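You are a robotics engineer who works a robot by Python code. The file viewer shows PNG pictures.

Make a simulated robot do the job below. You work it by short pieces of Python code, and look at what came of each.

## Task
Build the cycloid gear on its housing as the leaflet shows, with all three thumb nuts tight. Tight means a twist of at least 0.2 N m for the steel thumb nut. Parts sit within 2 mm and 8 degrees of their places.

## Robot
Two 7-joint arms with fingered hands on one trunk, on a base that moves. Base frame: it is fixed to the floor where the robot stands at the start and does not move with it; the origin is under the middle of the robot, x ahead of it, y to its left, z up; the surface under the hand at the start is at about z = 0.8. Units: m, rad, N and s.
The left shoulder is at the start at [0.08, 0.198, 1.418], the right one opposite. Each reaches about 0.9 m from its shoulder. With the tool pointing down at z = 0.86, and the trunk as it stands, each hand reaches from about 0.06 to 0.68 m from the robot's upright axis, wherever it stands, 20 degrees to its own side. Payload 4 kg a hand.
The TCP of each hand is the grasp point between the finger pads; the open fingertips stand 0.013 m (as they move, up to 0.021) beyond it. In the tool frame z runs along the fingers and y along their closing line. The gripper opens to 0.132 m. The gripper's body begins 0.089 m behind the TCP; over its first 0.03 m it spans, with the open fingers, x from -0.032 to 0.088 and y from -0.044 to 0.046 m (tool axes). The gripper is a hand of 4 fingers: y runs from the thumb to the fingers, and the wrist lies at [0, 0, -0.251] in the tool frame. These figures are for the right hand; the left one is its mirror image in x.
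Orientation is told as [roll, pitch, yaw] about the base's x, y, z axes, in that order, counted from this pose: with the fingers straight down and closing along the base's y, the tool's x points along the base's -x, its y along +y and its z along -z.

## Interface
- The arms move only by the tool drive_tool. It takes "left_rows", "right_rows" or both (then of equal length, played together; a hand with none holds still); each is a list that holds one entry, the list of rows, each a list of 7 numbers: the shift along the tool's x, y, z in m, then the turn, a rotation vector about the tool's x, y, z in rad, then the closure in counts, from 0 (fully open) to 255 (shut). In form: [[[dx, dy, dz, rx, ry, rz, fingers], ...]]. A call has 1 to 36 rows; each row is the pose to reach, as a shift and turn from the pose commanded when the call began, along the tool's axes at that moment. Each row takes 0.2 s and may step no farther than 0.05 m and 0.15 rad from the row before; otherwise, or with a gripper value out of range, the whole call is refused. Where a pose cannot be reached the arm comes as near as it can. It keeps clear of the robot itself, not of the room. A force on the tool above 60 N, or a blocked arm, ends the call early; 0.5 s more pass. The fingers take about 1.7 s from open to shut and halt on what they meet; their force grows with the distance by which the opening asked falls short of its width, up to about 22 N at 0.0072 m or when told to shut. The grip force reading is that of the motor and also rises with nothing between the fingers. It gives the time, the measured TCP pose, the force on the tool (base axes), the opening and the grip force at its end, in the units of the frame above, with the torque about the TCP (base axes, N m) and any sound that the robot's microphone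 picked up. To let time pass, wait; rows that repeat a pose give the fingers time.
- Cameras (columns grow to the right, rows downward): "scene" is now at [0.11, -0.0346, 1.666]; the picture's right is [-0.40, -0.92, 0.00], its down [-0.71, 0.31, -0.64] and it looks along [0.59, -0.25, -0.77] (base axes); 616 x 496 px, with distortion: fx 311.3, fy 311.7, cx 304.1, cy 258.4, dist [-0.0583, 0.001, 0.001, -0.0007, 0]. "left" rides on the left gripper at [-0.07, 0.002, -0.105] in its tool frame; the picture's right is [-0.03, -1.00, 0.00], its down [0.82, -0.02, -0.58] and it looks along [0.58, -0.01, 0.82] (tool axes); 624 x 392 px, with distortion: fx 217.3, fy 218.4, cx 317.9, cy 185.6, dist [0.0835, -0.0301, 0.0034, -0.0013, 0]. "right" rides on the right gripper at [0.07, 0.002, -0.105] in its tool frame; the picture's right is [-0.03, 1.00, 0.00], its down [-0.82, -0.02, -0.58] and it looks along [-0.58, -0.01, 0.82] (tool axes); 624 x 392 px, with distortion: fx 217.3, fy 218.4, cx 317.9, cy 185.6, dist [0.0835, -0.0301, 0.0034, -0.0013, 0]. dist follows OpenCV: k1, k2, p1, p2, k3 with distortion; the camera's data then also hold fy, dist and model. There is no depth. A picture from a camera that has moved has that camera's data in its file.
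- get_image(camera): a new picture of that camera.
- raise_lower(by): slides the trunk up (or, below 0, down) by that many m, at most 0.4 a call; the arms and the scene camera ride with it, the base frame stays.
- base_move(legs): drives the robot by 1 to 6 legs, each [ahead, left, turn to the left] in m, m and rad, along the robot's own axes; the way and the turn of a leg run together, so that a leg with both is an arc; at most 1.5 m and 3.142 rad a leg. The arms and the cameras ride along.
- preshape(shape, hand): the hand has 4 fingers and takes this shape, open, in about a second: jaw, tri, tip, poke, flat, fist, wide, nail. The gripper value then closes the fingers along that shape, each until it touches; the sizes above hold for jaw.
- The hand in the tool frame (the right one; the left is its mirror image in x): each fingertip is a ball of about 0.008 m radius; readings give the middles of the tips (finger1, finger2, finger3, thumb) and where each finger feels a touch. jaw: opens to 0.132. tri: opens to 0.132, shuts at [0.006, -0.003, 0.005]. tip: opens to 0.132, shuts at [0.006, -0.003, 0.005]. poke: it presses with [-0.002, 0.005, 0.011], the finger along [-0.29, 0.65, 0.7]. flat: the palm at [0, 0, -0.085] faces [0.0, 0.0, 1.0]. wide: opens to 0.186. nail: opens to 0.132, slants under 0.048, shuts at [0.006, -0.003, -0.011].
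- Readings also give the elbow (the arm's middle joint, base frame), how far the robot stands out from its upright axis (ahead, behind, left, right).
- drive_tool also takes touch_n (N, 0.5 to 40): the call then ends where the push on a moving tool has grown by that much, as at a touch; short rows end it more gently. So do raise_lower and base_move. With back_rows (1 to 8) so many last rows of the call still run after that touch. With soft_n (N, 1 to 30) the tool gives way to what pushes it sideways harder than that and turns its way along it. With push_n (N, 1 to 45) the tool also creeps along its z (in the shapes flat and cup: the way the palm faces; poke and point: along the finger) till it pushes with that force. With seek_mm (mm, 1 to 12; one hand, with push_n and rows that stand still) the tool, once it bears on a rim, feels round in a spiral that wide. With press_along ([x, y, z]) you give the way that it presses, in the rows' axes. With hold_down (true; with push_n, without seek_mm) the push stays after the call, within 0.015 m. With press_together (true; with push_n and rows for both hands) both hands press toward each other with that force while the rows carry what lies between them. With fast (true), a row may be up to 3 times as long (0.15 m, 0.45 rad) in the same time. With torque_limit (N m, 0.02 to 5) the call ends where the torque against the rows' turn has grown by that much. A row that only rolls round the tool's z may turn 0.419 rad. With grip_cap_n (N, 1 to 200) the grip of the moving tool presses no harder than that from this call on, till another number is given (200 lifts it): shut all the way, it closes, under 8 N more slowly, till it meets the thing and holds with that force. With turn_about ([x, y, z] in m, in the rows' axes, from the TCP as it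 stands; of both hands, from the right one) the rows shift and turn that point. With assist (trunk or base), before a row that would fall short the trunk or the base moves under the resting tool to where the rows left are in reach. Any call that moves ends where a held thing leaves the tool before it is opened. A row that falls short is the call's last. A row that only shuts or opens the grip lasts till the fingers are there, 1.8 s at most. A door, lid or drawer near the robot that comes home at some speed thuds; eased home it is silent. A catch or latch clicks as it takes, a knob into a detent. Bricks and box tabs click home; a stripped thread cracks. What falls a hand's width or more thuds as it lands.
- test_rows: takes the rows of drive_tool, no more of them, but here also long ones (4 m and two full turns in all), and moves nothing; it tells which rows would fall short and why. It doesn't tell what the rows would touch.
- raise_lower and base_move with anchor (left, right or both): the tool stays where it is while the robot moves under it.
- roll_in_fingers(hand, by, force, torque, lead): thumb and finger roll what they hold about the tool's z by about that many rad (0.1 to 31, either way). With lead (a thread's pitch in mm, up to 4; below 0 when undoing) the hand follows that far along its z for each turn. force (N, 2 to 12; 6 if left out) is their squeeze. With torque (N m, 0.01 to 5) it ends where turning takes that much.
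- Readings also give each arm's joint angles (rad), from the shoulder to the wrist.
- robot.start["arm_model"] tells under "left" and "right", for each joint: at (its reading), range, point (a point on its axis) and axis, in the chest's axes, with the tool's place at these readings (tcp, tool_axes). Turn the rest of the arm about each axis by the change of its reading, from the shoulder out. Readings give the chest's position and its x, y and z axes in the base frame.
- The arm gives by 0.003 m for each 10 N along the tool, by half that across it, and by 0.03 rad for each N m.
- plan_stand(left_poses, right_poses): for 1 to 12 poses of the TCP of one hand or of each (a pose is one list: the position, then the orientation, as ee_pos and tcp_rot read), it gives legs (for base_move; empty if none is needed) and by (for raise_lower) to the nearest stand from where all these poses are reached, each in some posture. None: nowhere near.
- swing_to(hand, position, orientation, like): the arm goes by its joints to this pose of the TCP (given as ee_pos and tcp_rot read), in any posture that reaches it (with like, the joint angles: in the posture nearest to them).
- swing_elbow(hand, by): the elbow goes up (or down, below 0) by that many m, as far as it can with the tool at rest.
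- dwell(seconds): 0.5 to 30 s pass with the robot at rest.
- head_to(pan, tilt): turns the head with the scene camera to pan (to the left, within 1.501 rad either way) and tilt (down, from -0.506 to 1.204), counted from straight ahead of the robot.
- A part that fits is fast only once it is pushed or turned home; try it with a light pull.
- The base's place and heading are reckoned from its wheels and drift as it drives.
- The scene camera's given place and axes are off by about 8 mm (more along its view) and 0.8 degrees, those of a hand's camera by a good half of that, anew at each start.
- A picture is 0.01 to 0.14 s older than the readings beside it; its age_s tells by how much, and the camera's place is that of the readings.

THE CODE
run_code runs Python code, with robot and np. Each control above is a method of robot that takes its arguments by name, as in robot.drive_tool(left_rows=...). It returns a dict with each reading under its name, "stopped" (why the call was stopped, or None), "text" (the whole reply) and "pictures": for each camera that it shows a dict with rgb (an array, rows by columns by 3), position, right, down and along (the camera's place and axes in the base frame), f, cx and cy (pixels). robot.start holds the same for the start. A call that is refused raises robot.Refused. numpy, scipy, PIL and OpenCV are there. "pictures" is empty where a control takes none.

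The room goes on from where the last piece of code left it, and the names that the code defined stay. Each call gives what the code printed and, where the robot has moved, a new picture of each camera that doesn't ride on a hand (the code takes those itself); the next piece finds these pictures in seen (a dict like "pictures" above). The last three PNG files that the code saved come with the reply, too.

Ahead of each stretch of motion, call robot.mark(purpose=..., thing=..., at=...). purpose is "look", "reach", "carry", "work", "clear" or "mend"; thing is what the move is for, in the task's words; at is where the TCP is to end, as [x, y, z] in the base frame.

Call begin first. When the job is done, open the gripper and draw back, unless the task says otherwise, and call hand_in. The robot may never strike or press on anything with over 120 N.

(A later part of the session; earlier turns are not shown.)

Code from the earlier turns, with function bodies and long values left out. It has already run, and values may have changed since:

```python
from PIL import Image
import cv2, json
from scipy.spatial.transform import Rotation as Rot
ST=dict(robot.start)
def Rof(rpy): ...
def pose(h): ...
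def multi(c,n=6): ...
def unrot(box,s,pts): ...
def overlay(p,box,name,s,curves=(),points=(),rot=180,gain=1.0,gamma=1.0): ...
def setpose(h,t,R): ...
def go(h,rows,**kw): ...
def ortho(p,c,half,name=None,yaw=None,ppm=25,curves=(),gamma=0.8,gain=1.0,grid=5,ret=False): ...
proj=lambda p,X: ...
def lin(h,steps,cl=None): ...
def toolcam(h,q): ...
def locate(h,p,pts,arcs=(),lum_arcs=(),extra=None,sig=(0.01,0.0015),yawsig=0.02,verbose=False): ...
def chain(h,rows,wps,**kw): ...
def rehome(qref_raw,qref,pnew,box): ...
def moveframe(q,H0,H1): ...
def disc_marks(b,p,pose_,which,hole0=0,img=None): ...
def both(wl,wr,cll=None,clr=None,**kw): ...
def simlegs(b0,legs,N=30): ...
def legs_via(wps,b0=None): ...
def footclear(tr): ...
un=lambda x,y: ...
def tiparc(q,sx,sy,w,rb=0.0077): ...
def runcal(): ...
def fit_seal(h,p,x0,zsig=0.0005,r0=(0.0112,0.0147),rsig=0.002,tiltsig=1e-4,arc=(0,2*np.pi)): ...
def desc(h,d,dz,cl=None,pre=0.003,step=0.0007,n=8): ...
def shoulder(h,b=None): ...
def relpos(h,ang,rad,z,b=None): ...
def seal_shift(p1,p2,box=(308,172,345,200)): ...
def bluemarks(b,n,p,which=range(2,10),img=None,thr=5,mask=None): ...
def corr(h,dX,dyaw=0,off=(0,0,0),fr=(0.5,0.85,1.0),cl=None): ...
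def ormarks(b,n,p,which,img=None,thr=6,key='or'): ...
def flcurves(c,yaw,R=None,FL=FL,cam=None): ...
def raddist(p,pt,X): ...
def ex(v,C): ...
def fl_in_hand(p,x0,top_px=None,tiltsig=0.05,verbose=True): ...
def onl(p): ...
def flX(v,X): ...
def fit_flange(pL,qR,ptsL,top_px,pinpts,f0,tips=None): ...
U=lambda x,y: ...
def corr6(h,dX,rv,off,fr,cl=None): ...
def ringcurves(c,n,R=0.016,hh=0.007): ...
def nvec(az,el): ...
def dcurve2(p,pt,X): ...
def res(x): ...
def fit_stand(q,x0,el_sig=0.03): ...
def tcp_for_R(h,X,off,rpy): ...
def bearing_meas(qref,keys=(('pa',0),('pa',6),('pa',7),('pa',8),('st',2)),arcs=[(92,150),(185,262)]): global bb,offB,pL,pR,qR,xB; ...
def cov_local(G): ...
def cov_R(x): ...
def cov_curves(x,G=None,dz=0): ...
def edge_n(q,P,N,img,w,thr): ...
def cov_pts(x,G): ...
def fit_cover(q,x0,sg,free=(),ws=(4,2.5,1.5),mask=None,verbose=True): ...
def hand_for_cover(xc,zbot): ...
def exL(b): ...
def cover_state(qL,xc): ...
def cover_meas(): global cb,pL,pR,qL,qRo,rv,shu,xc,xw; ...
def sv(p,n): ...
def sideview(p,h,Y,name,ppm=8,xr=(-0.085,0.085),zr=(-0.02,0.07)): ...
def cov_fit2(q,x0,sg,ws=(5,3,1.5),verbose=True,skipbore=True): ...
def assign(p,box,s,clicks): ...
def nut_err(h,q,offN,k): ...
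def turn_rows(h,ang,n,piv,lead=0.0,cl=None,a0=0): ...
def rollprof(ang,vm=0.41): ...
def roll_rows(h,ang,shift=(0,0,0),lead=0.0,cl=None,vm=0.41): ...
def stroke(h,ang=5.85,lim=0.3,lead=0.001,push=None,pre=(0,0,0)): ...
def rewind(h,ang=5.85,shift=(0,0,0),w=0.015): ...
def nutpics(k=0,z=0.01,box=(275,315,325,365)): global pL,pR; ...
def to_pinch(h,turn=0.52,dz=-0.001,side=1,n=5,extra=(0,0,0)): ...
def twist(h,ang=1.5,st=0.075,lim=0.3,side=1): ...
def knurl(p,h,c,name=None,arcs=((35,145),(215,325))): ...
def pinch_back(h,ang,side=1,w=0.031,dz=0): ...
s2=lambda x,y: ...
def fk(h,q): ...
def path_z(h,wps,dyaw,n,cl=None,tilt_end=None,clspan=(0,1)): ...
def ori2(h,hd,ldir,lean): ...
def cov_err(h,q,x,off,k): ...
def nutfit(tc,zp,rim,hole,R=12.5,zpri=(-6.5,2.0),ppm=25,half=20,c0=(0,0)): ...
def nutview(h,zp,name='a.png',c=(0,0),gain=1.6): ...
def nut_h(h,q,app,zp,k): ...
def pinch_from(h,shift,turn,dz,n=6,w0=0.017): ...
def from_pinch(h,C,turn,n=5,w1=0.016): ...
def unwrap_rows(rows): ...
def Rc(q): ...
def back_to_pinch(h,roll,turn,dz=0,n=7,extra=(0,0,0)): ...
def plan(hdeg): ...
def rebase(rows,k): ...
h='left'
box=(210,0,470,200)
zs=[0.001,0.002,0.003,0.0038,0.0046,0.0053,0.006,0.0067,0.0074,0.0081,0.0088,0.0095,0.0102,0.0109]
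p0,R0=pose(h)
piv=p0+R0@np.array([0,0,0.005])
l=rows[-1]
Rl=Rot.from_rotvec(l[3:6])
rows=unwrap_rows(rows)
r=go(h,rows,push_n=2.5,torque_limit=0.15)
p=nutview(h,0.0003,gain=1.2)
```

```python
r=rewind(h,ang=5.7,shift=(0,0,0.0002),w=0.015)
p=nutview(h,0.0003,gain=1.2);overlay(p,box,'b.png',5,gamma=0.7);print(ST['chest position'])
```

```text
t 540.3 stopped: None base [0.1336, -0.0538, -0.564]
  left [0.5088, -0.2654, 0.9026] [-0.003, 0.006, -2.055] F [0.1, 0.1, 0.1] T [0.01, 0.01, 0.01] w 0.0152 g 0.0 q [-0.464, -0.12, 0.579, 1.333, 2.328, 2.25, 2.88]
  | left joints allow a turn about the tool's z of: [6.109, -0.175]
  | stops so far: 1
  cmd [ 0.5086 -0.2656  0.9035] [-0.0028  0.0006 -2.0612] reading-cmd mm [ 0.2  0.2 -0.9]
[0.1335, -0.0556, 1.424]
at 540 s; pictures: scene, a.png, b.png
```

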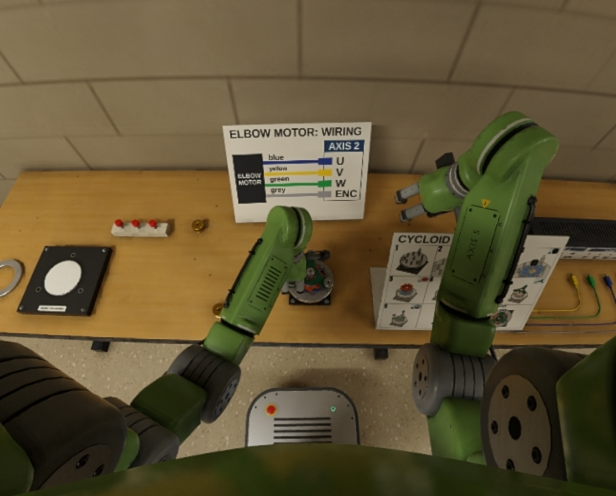

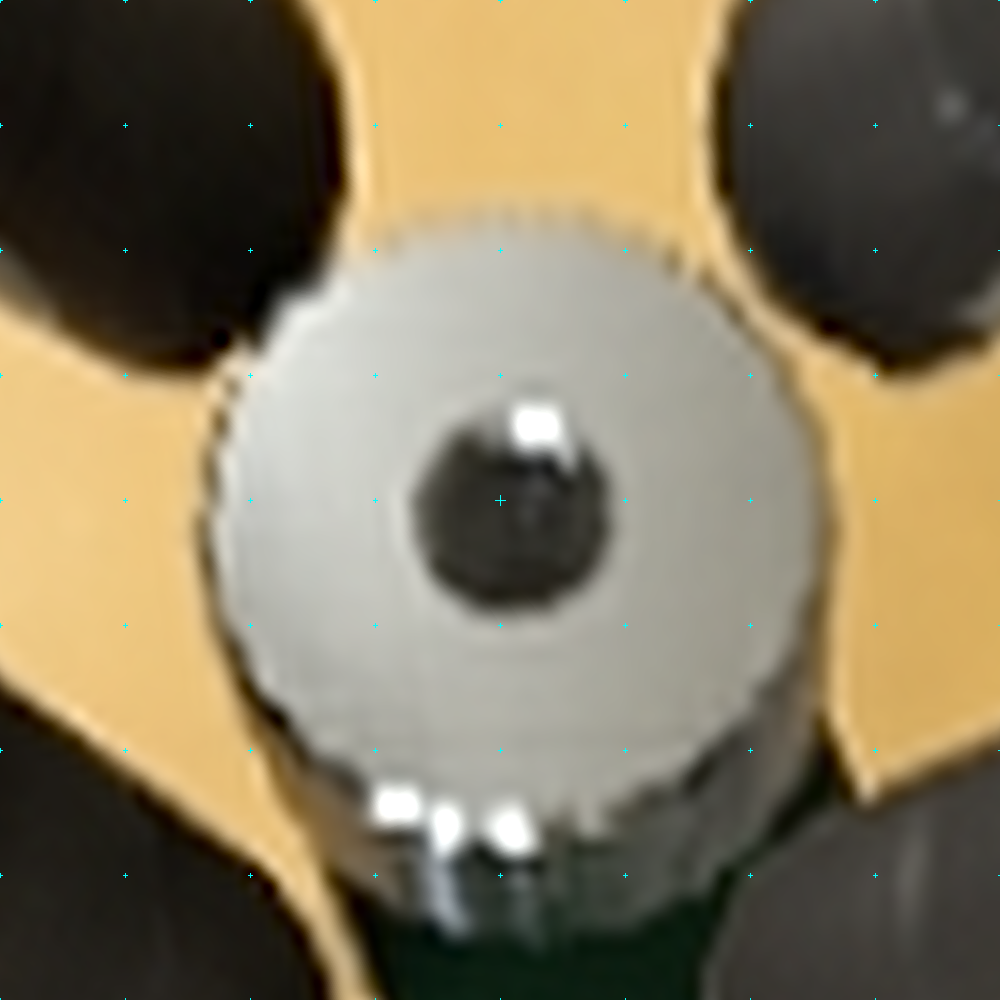

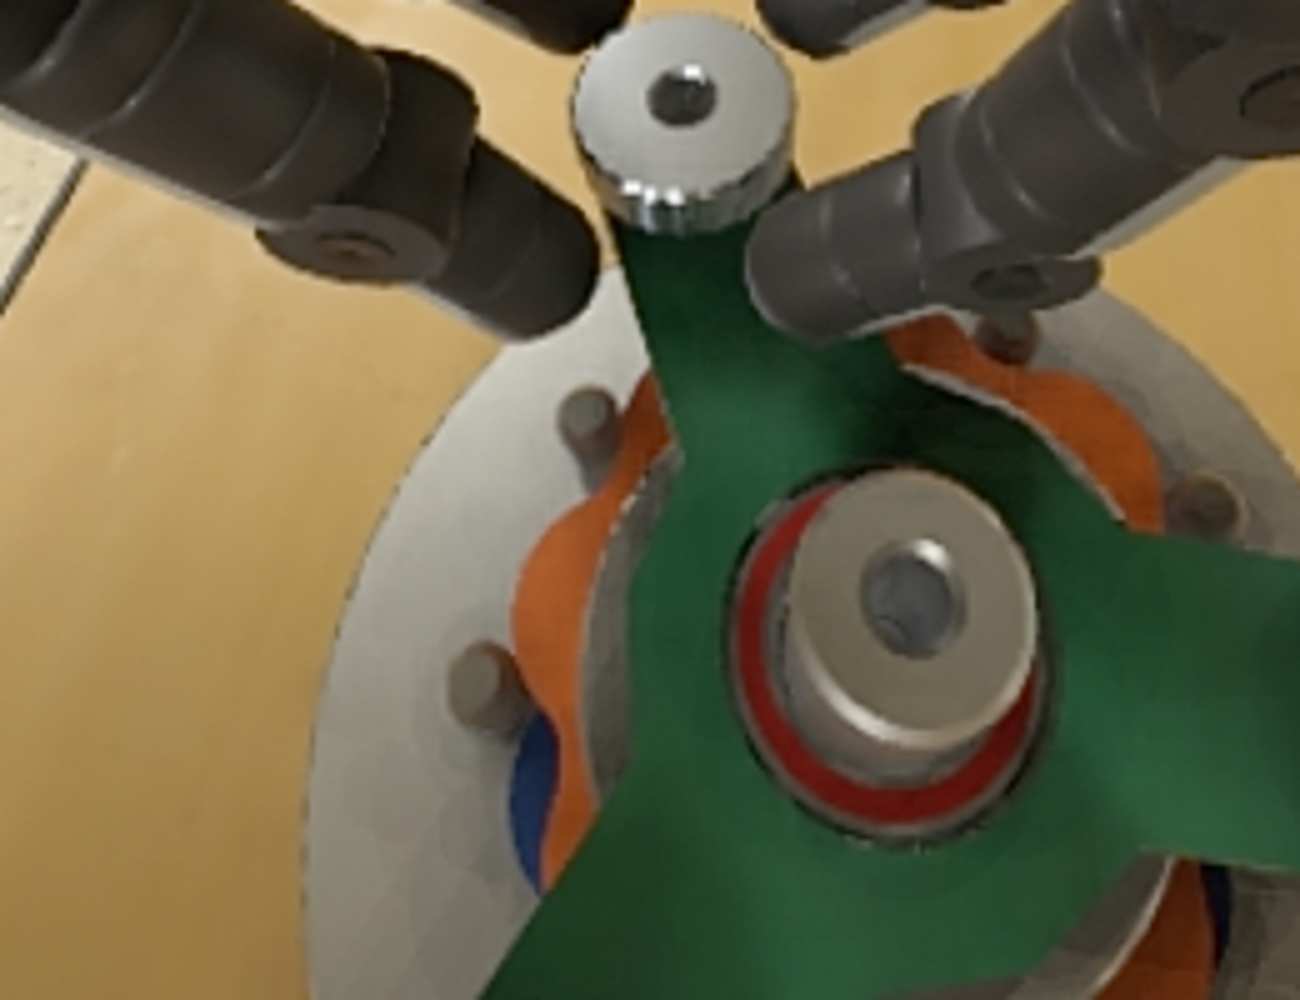

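```python
pts=assign(p,box,5,[(585,413),(474,686),(1007,333),(1211,504)])
shu=unrot(box,5,{0:(914,598)})[0]
q=locate(h,p,pts,arcs=[],extra=exL,yawsig=0.02)
nut_h(h,q,(0.6,-0.9),0.0003,1)
for i in range(3):
    r=stroke(h,ang=5.8,lim=0.13,lead=0.001)
    print(ST['left_fingertips'])
    if r['stopped'] or np.linalg.norm(r[h+'_force'])>9: break
    r=rewind(h,ang=5.8,shift=(0,0,0.0002),w=0.015)
    if r['stopped']: break
p=nutview(h,0.0003,gain=1.2);overlay(p,box,'b.png',5,gamma=0.7);print(ST['chest position'])
```

```text
('pa', 6) 12.2; ('pa', 7) 13.6; ('pa', 4) 12.7; ('pa', 3) 13.3; 
  located: d mm [ -1.5  -0.7   1.9   0.5  -0.3 -12.2] sd [0.16 0.13 0.4  1.49 1.48 2.83] pt res [ 0.3 -1.9 -0.2  1.  -1.3  3.6  1.3 -1.7 -0.1 -0.7]
nut top above stud top mm 11.01 miss [ 0.4  -0.15] stud in hand [  0.15  -0.69 -11.25] TCP [ 0.5068 -0.2641  0.9034]
t 544.7 stopped: None base [0.1336, -0.0538, -0.564]
  left [0.5083, -0.2653, 0.9007] [0.002, 0.003, -1.577] F [-0.2, -0.9, 0.2] T [0.01, 0.03, 0.01] w 0.0003 g 21.8 q [-0.464, -0.377, 1.206, 0.737, 2.524, 1.906, -2.73]
  | left joints allow a turn about the tool's z of: [0.349, -5.934]
  | stops so far: 1
  cmd [ 0.5086 -0.2656  0.9026] [-0.0022  0.0018 -1.578 ] reading-cmd mm [-0.3  0.3 -1.9]
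[[-0.0175, 0.0076, 0.0054], [0.0177, 0.005, 0.0049], [0.0182, -0.0051, 0.0047], [-0.0195, -0.003, 0.0039]]
t 549.2 stopped: None base [0.1336, -0.0538, -0.564]
  left [0.508, -0.2647, 0.9046] [-0.003, 0.006, -2.055] F [-0.5, 0.0, -0.1] T [-0.03, -0.02, -0.04] w 0.0155 g 0.1 q [-0.463, -0.106, 0.543, 1.342, 2.344, 2.229, 2.892]
  | left joints allow a turn about the tool's z of: [6.109, -0.175]
  | stops so far: 1
  cmd [ 0.5086 -0.2656  0.9028] [-0.0028  0.0006 -2.0612] reading-cmd mm [-0.6  0.9  1.8]
t 554.5 stopped: None base [0.1336, -0.0538, -0.564]
  left [0.5105, -0.2654, 0.9019] [0.004, 0.003, -1.569] F [1.1, 1.6, 1.8] T [-0.01, 0.0, 0.0] w 0.0 g 17.7 q [-0.464, -0.368, 1.19, 0.754, 2.517, 1.918, -2.728]
  | left joints allow a turn about the tool's z of: [0.349, -5.934]
  | stops so far: 1
  cmd [ 0.5086 -0.2656  0.9019] [-0.0022  0.0018 -1.578 ] reading-cmd mm [1.9 0.2 0. ]
[[-0.0181, 0.0056, 0.0047], [0.0179, 0.0051, 0.0033], [0.0188, -0.005, 0.0043], [-0.0191, -0.0042, 0.0037]]
t 559.0 stopped: None base [0.1336, -0.0538, -0.564]
  left [0.507, -0.2647, 0.9006] [0.0, 0.003, -2.056] F [0.3, -1.1, -0.8] T [0.0, -0.01, -0.02] w 0.0146 g 0.1 q [-0.464, -0.096, 0.515, 1.354, 2.351, 2.218, 2.899]
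  | left joints allow a turn about the tool's z of: [6.109, 0.0]
  | stops so far: 1
  cmd [ 0.5086 -0.2656  0.9021] [-0.0028  0.0006 -2.0612] reading-cmd mm [-1.6  0.9 -1.5]
t 563.5 stopped: None base [0.1336, -0.0538, -0.564]
  left [0.5081, -0.2672, 0.9] [0.005, 0.001, -1.573] F [1.4, 0.5, 0.0] T [-0.02, -0.01, 0.03] w 0.0001 g 15.5 q [-0.466, -0.377, 1.199, 0.745, 2.524, 1.904, -2.723]
  | left joints allow a turn about the tool's z of: [0.349, -5.934]
  | stops so far: 1
  cmd [ 0.5086 -0.2656  0.9011] [-0.0022  0.0018 -1.578 ] reading-cmd mm [-0.5 -1.6 -1.1]
[[-0.0177, 0.0066, 0.0058], [0.0185, 0.0055, 0.0052], [0.0185, -0.0054, 0.0043], [-0.0189, -0.0028, 0.0042]]
t 568.0 stopped: None base [0.1336, -0.0538, -0.564]
  left [0.5083, -0.2649, 0.8994] [-0.005, 0.002, -2.057] F [-0.7, 0.6, 0.5] T [0.01, 0.0, 0.02] w 0.0145 g 0.1 q [-0.463, -0.108, 0.543, 1.33, 2.361, 2.206, 2.906]
  | left_touch: [[-0.0193, 0.0138, 0.0154], -, -, -]
  | left joints allow a turn about the tool's z of: [6.109, 0.0]
  | stops so far: 1
  cmd [ 0.5086 -0.2656  0.9013] [-0.0028  0.0006 -2.0612] reading-cmd mm [-0.3  0.7 -1.9]
[0.1339, -0.0548, 1.4321]
at 568 s; pictures: scene, a.png, b.png
```

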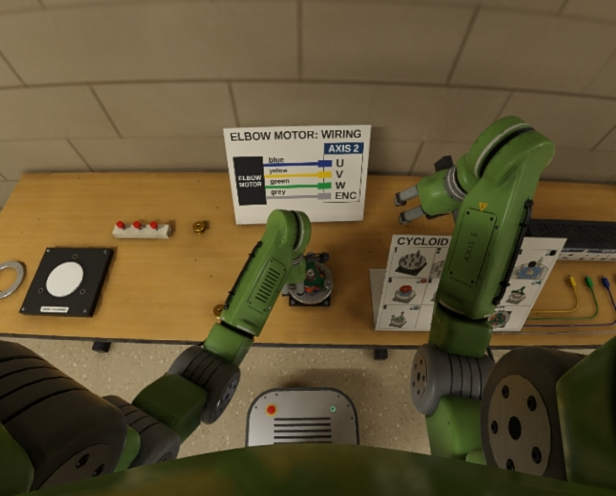

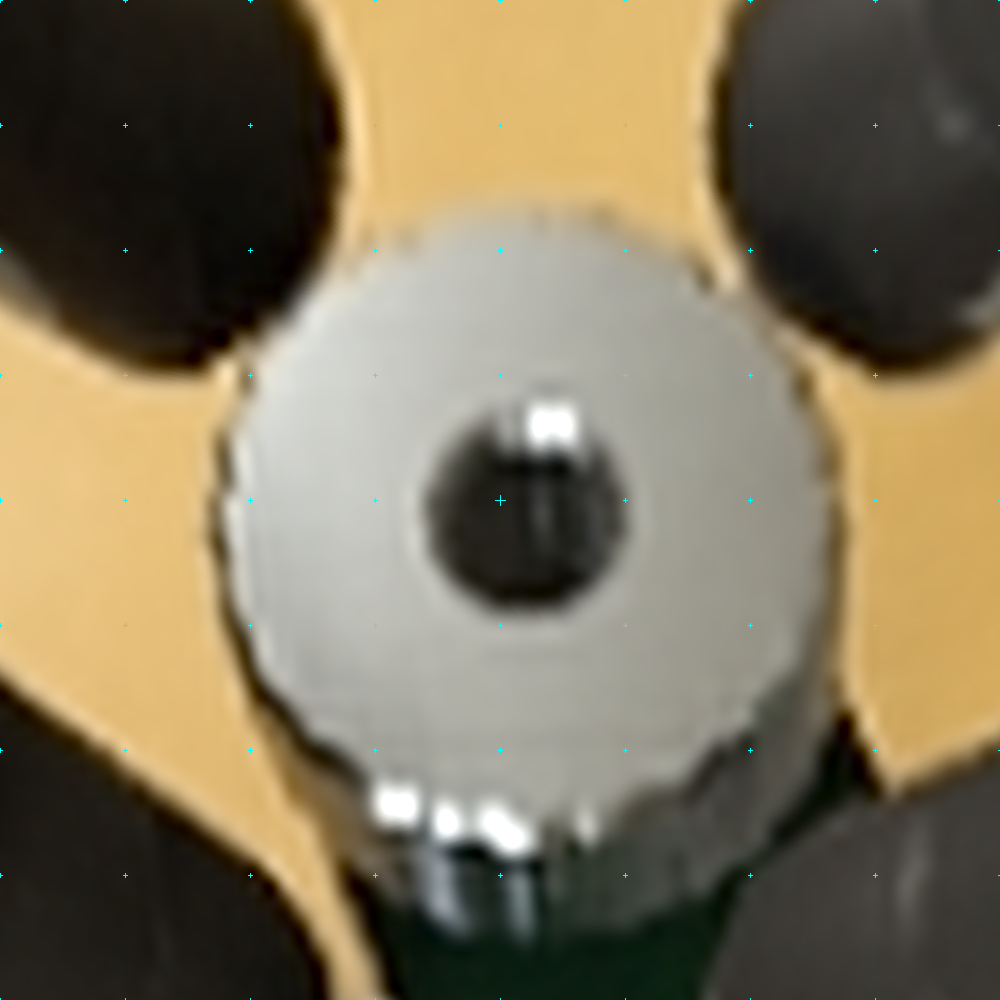

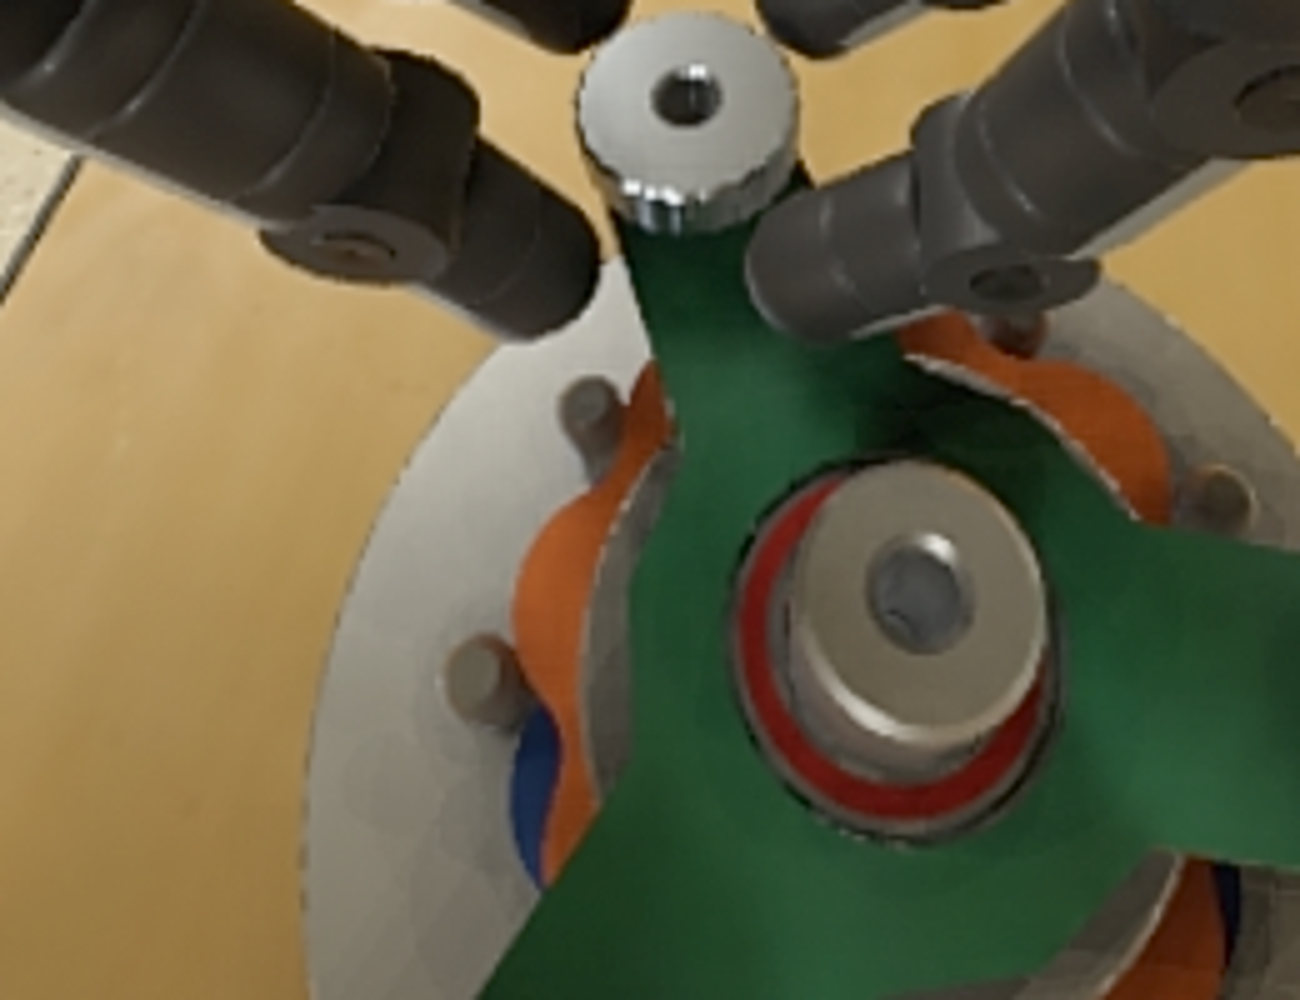

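```python
pts=assign(p,box,5,[(588,403),(472,679),(1015,322),(1222,495)])
shu=unrot(box,5,{0:(921,592)})[0]
q=locate(h,p,pts,arcs=[],extra=exL,yawsig=0.02)
nut_h(h,q,(1.1,-0.8),0.0003,1)
r=stroke(h,ang=5.8,lim=0.11,lead=0.0004,pre=(0,0,0.001));print(ST['left_fingertips'])
p=nutview(h,0.0003,gain=1.0);sv(p,'b.png')
```

```text
('pa', 6) 11.8; ('pa', 7) 14.5; ('pa', 4) 11.0; ('pa', 3) 10.8; 
  located: d mm [-1.7  0.2 -0.4  0.5 -0.2 -7.2] sd [0.16 0.12 0.39 1.49 1.48 2.79] pt res [ 1.2 -1.8 -0.9  1.1 -1.1  3.4  1.1 -1.9 -0.2 -0.5]
nut top above stud top mm 8.01 miss [ 0.44 -0.16] stud in hand [ 0.59 -0.42 -8.45] TCP [ 0.5063 -0.2641  0.9006]
t 572.1 stopped: None base [0.1336, -0.0538, -0.564]
  left [0.5077, -0.266, 0.9] [0.005, 0.003, -1.573] F [-0.8, 1.7, 1.1] T [-0.02, -0.02, 0.05] w 0.0002 g 22.2 q [-0.466, -0.37, 1.19, 0.754, 2.52, 1.911, -2.726]
  | left joints allow a turn about the tool's z of: [0.349, -5.934]
  | stops so far: 1
  cmd [ 0.5086 -0.2656  0.902 ] [-0.0022  0.0018 -1.578 ] reading-cmd mm [-0.9 -0.4 -2. ]
[[-0.018, 0.0047, 0.0048], [0.0181, 0.0017, 0.0028], [0.0181, -0.0043, 0.005], [-0.0183, -0.0005, 0.0034]]
at 572 s; pictures: scene, a.png, b.png
```

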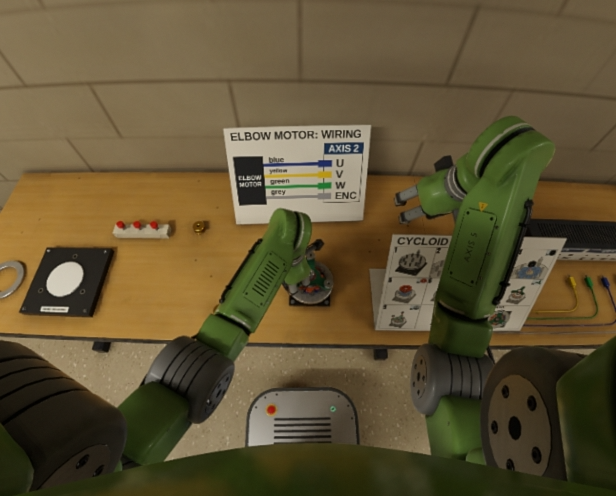

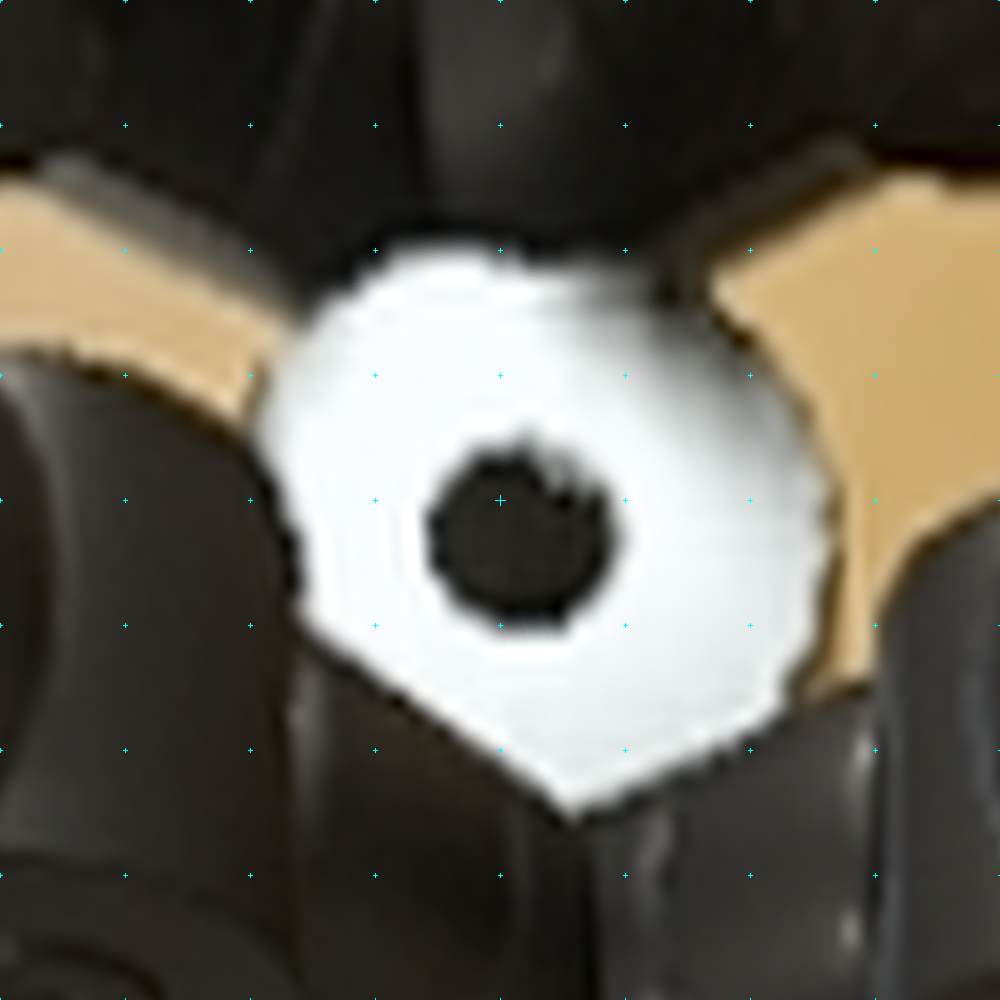

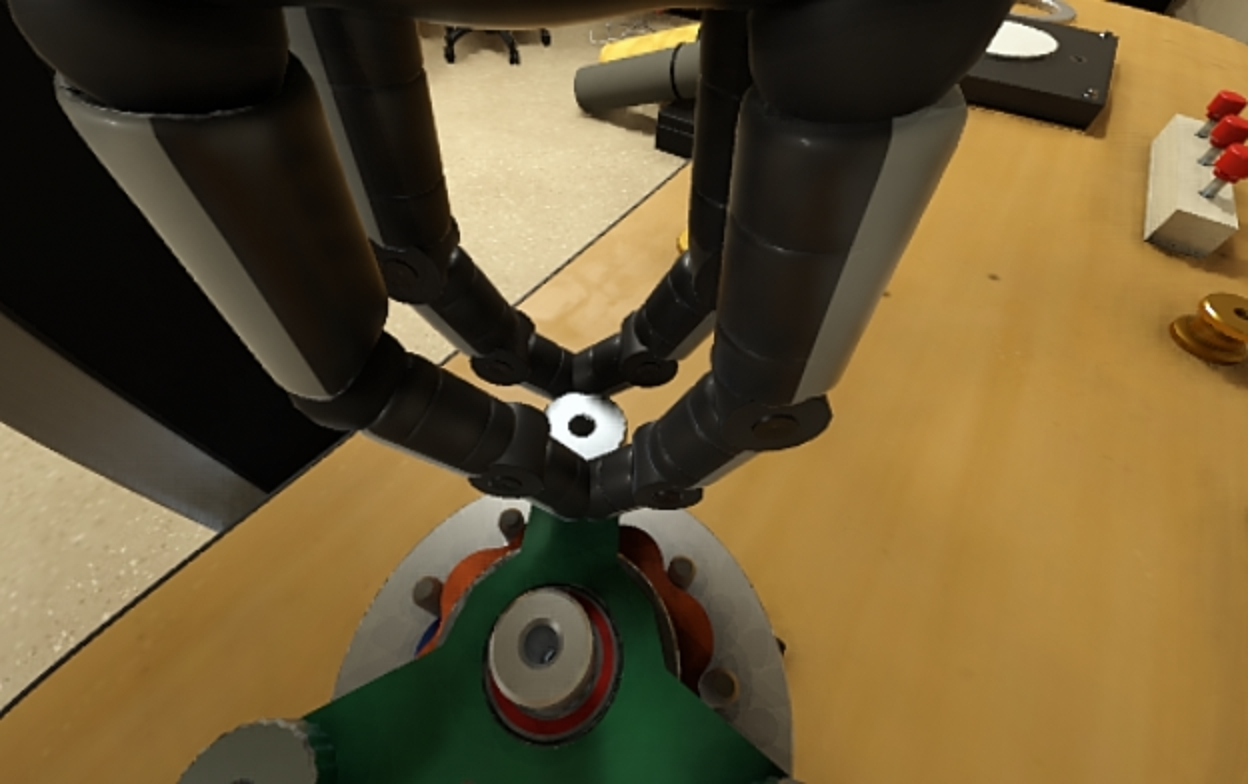

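```python
rows=back_to_pinch(h,3.1,0.7,dz=-0.0002)
r=go(h,rows)
p=nutview(h,0.0,c=(0,0.018),gain=1.2);sv(p,'b.png');print(ST['left_fingertips'])
```

```text
t 576.5 stopped: None base [0.1336, -0.0538, -0.564]
  left [0.4964, -0.2512, 0.9018] [-0.003, -0.001, 2.231] F [-0.1, 0.1, 0.3] T [0.0, 0.01, 0.01] w 0.0311 g 0.2 q [-0.469, -0.279, 0.789, 1.215, 2.4, 2.138, 0.956]
  | left joints allow a turn about the tool's z of: [4.014, -2.094]
  | stops so far: 1
  cmd [ 0.4977 -0.2513  0.9018] [ 0.0006 -0.0028  2.222 ] reading-cmd mm [-1.3  0.1 -0. ]
[[-0.0183, 0.0229, 0.0048], [0.0179, 0.0231, 0.0052], [0.0172, -0.0225, 0.0054], [-0.0194, -0.0225, 0.0051]]
at 576 s; pictures: scene, a.png, b.png
```

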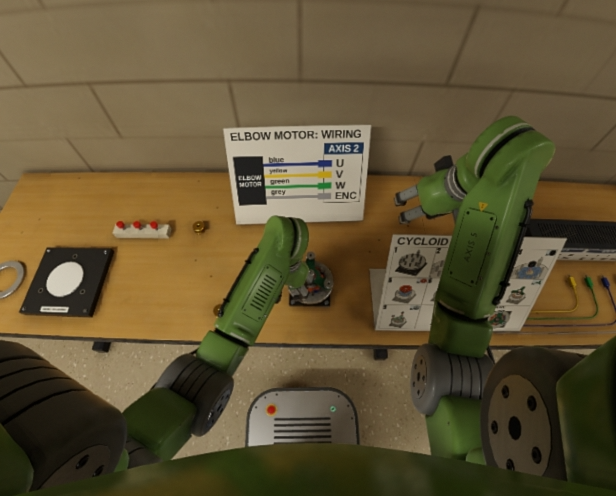

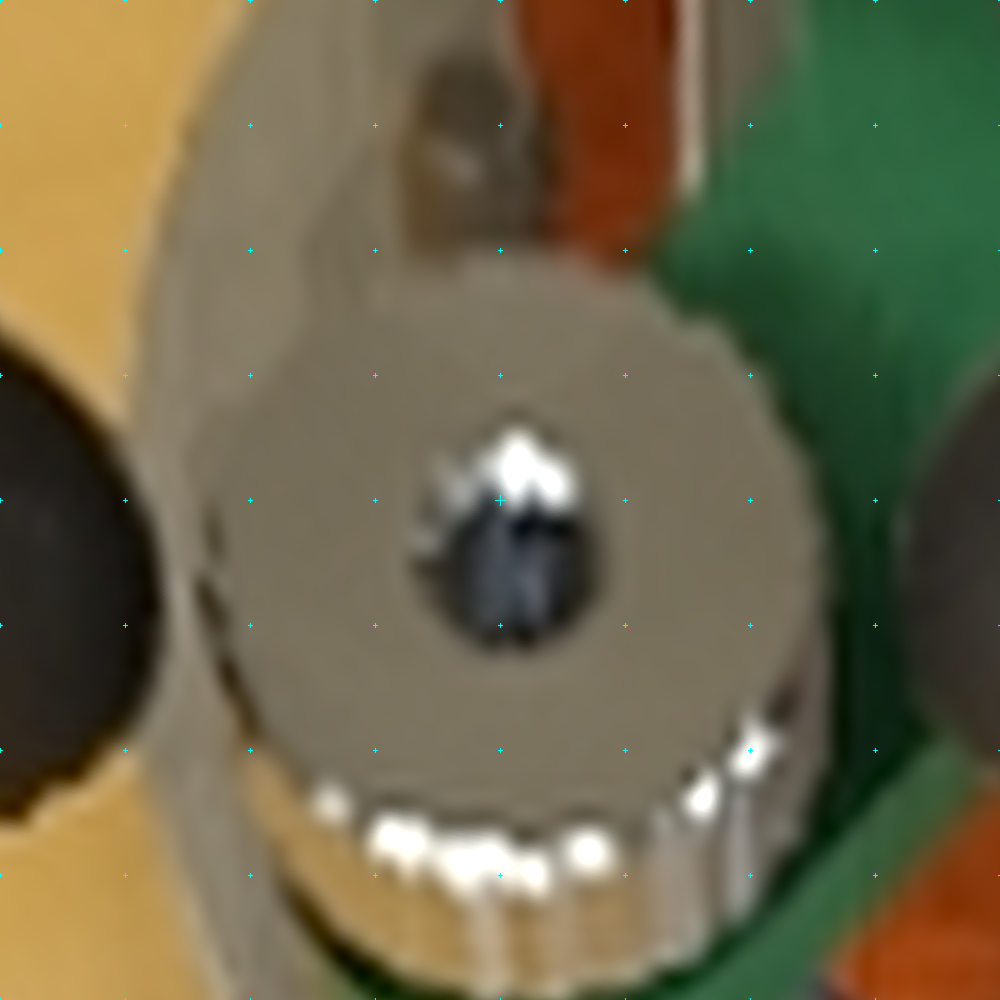

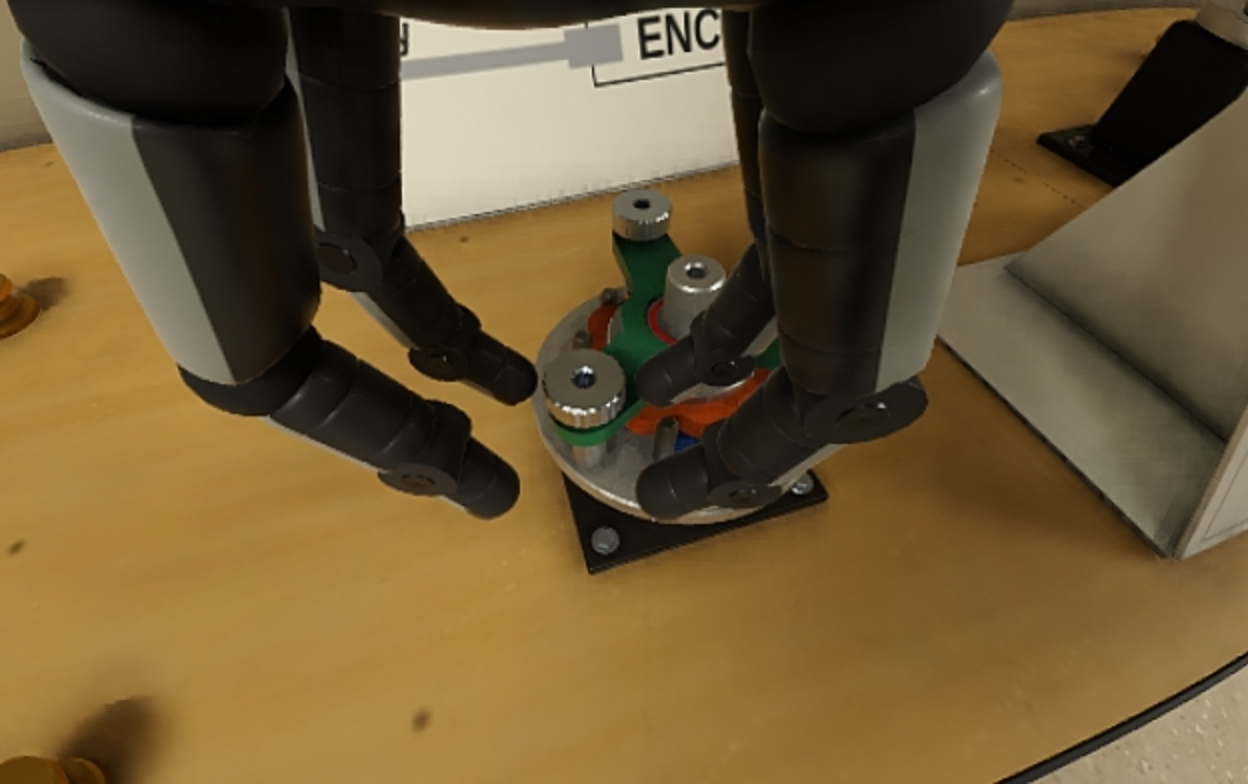

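```python
d=np.array([0.0003,0.0001,-0.0013])
r=go(h,lin(h,[d*0.6,d])+lin(h,[d]*4,cl=255));print(ST['left_fingertips'])
cmd0=pose(h)
ft=np.array(ST['left_fingertips'])
if r['stopped'] is None and ft[1,1]-ft[2,1]>0.031:
    r=twist(h,ang=1.6,st=0.075,lim=0.3)
p2=nutview(h,0.0,name='b.png',c=(0,0.018),gain=1.2)
```

```text
t 579.4 stopped: None base [0.1336, -0.0538, -0.564]
  left [0.4982, -0.2498, 0.8992] [0.001, -0.003, 2.226] F [0.7, -0.2, -1.5] T [0.04, 0.07, -0.04] w 0.0044 g 22.3 q [-0.466, -0.278, 0.782, 1.213, 2.407, 2.131, 0.955]
  | left_touch: [-, [0.0176, 0.0126, 0.0044], [0.0176, -0.0118, 0.0041], -]
  | left joints allow a turn about the tool's z of: [4.014, -2.094]
  | stops so far: 1
  cmd [ 0.498  -0.2512  0.9005] [ 0.0006 -0.0028  2.222 ] reading-cmd mm [ 0.2  1.4 -1.3]
[[-0.0177, 0.0031, 0.0042], [0.0184, 0.0144, 0.0038], [0.0192, -0.013, 0.0044], [-0.0195, -0.0039, 0.0037]]
at 579 s; pictures: scene, b.png
```

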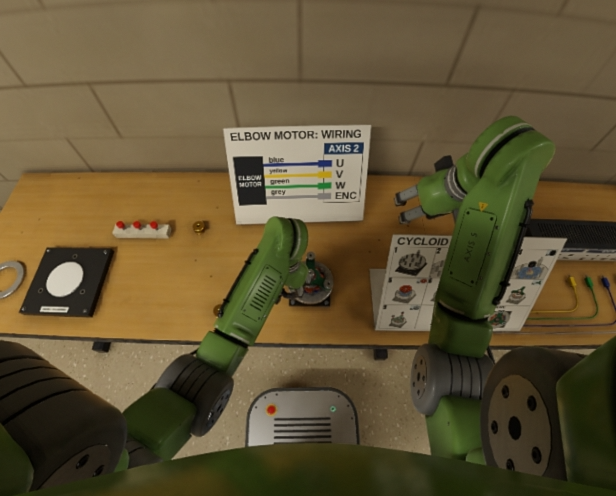

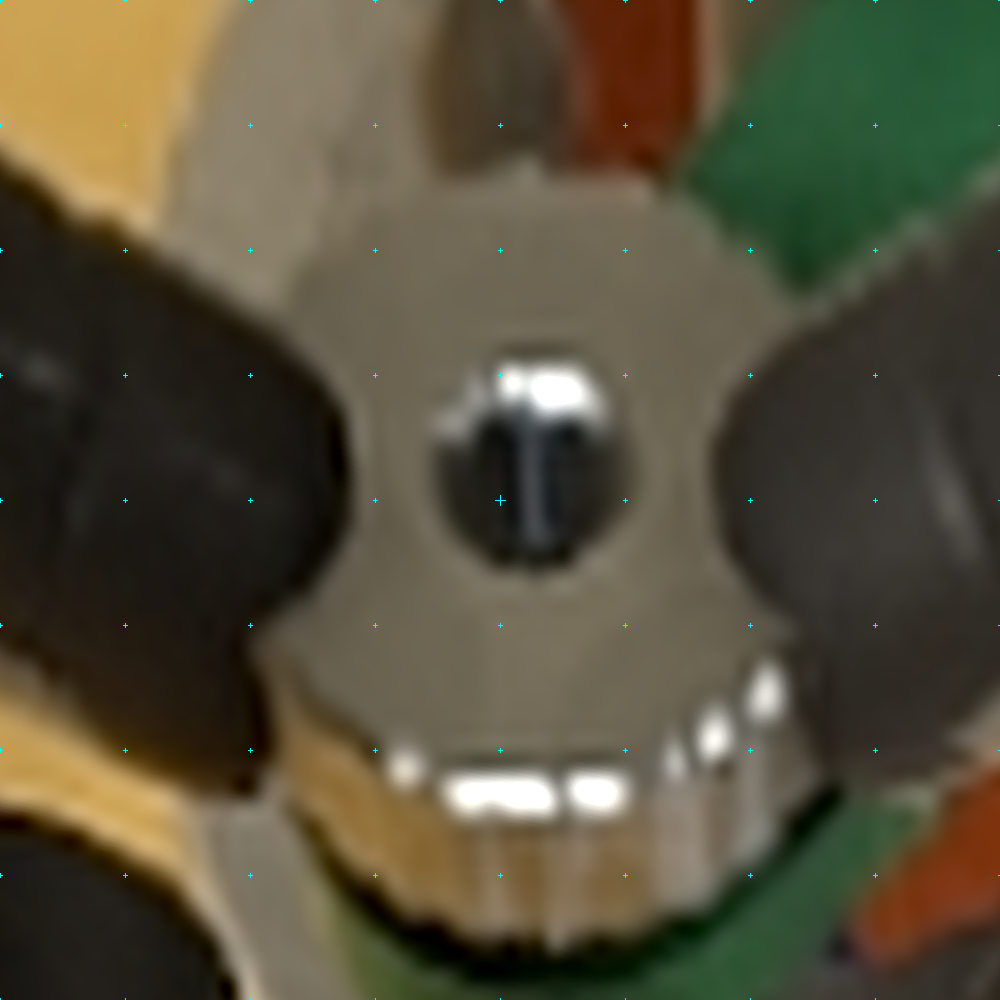

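```python
r=twist(h,ang=1.6,st=0.075,lim=0.3)
p2=nutview(h,0.0,name='b.png',c=(0,0.018),gain=1.2)
```

```text
t 585.8 stopped: stopped in row 16 (left hand): the torque grew by the amount asked; the commanded pose is now the measured one base [0.1336, -0.0539, -0.564]
  left [0.5155, -0.2527, 0.9] [0.003, -0.006, 1.179] F [0.3, -5.2, -3.3] T [0.03, -0.04, 0.1] w 0.0044 g 22.1 q [-0.428, -0.305, 0.918, 1.059, 2.442, 2.061, -0.093]
  | left_touch: [-, [0.018, 0.0131, 0.0041], [0.0181, -0.0123, 0.0037], -]
  | left joints allow a turn about the tool's z of: [2.967, -3.142]
  | stops so far: 1
  | stopped in row 16 (left hand): the torque grew by the amount asked; the commanded pose is now the measured one
  turned 1.043 torque about the nut 0.059 [[-0.0177, 0.0031, 0.0042], [0.0184, 0.0144, 0.0038], [0.0178, -0.0143, 0.0041], [-0.0195, -0.0039, 0.0037]]
at 586 s; pictures: scene, b.png
```

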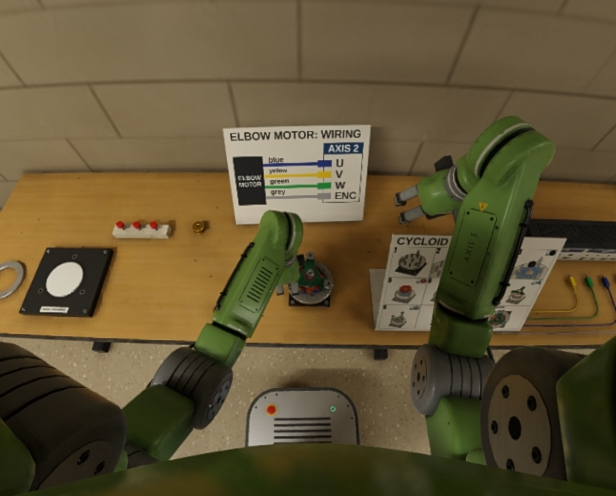

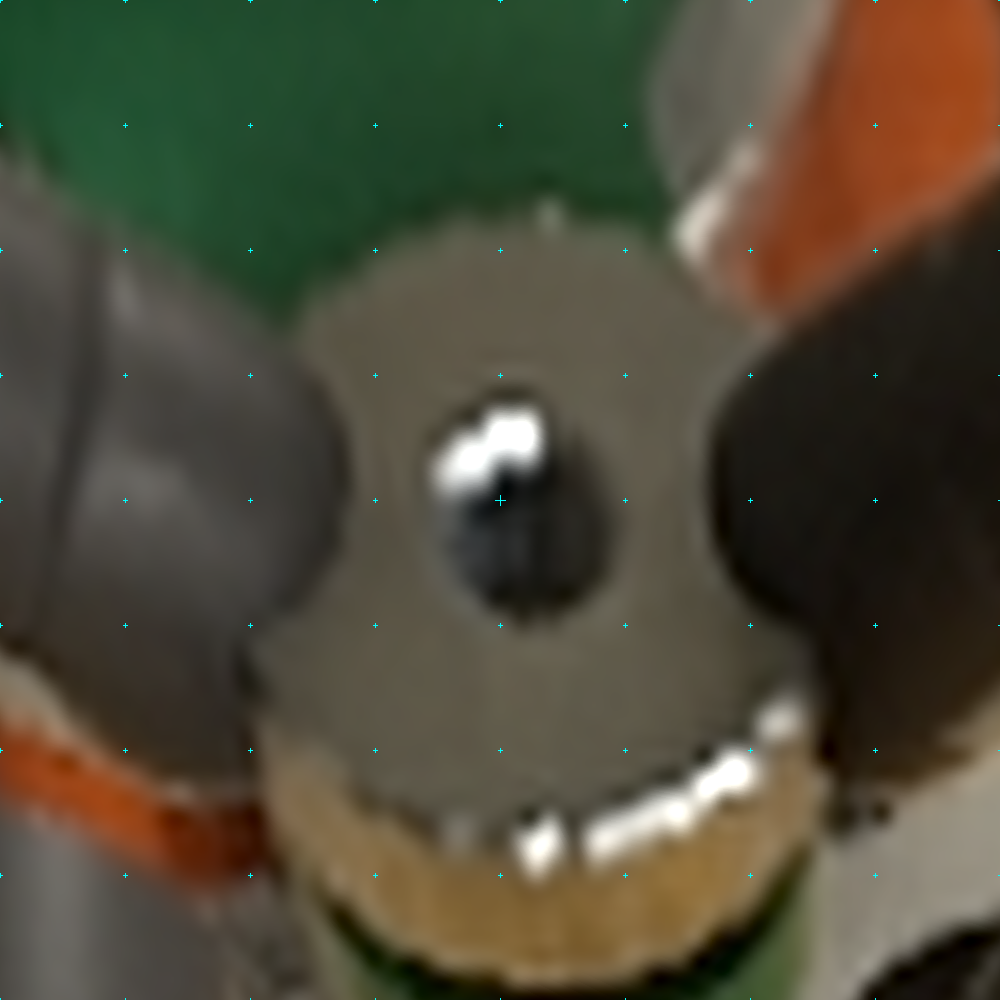

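```python
r=twist(h,ang=0.3,st=0.05,lim=0.4)
p2=nutview(h,0.0,name='b.png',c=(0,0.018),gain=1.2)
```

```text
t 587.7 stopped: None base [0.1336, -0.0538, -0.564]
  left [0.519, -0.2529, 0.8999] [0.001, -0.009, 0.882] F [2.4, -3.9, -3.9] T [0.1, -0.05, 0.26] w 0.0043 g 21.9 q [-0.424, -0.304, 0.946, 1.021, 2.445, 2.049, -0.386]
  | left_touch: [-, [0.0178, 0.0134, 0.004], [0.0192, -0.0119, 0.0038], -]
  | left joints allow a turn about the tool's z of: [2.618, -3.491]
  | stops so far: 1
  turned 0.297 torque about the nut 0.182 [[-0.0177, 0.0031, 0.0042], [0.0184, 0.0144, 0.0038], [0.0178, -0.0143, 0.0041], [-0.0195, -0.0039, 0.0037]]
at 588 s; pictures: scene, b.png
```

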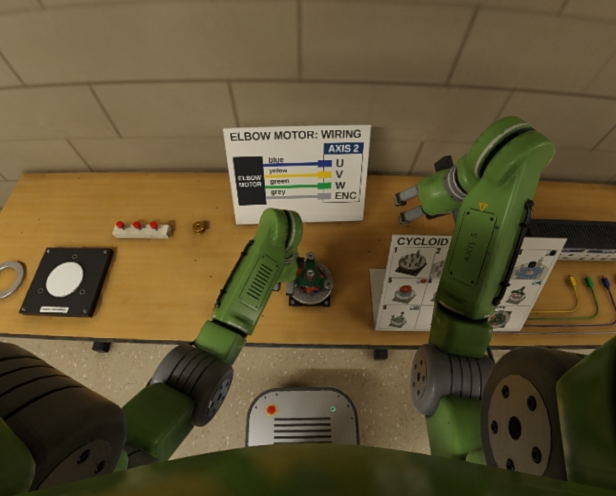

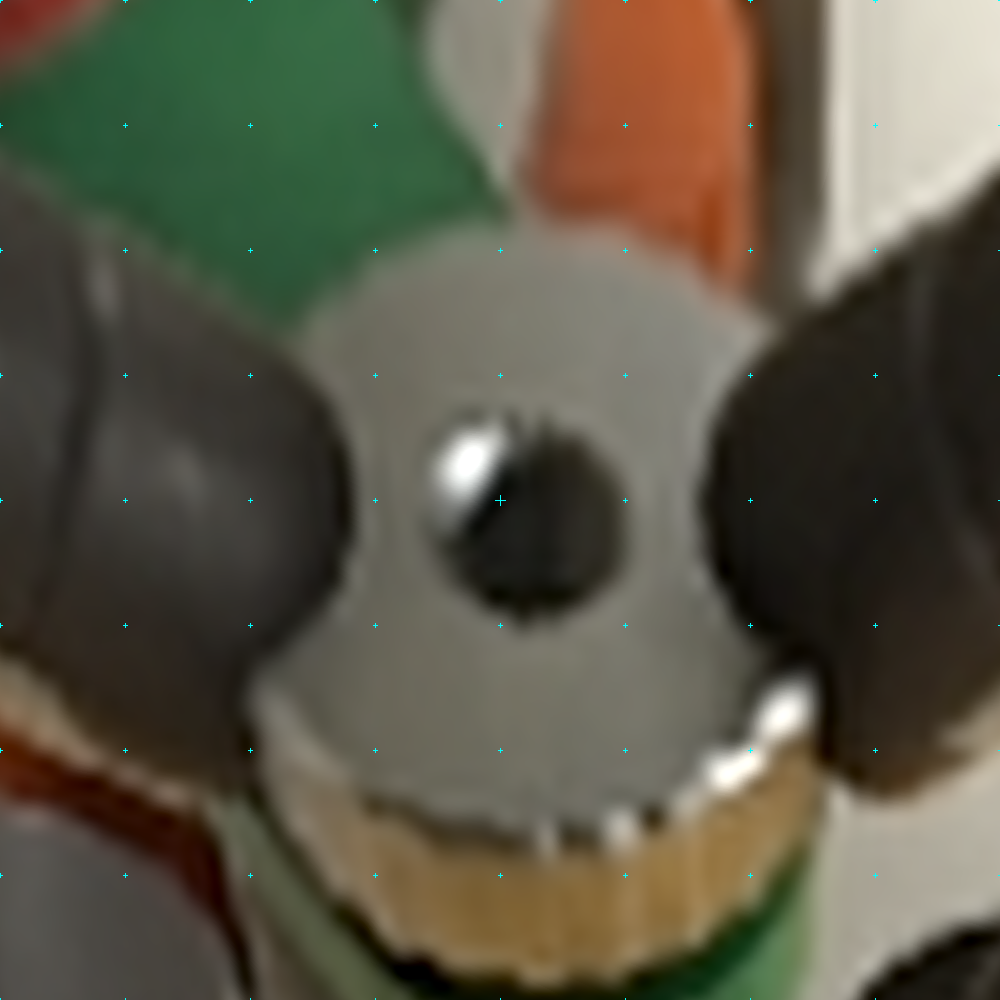

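```python
def unroll(h,p,c,zt,name=None,R=0.0125):
    tc=toolcam(h,p);a=np.radians(np.linspace(-150,-30,720));z=zt+np.linspace(0.003,-0.012,120)
    A,Z=np.meshgrid(a,z);X=np.c_[c[0]+R*np.cos(A).ravel(),c[1]+R*np.sin(A).ravel(),Z.ravel()]
    u=proj(tc,X).reshape(*A.shape,2).astype(np.float32)
    im=cv2.remap(p['rgb'].astype(np.float32),u[...,0],u[...,1],cv2.INTER_LANCZOS4)
    return np.clip(255*(np.clip(im,0,255)*1.2/255)**0.8,0,255).astype(np.uint8)
pA=multi(h,12)
uA=unroll(h,pA,(0.0012,0.0188),-0.0016)
Image.fromarray(uA).resize((1440,360),Image.BICUBIC).save('a.png')
ortho(toolcam(h,pA),[0.0012,0.018,-0.0016],0.016,'b.png',yaw=0,ppm=32,gamma=1.0,gain=2.0,grid=0)
```

```text
at 588 s; pictures: a.png, b.png
```

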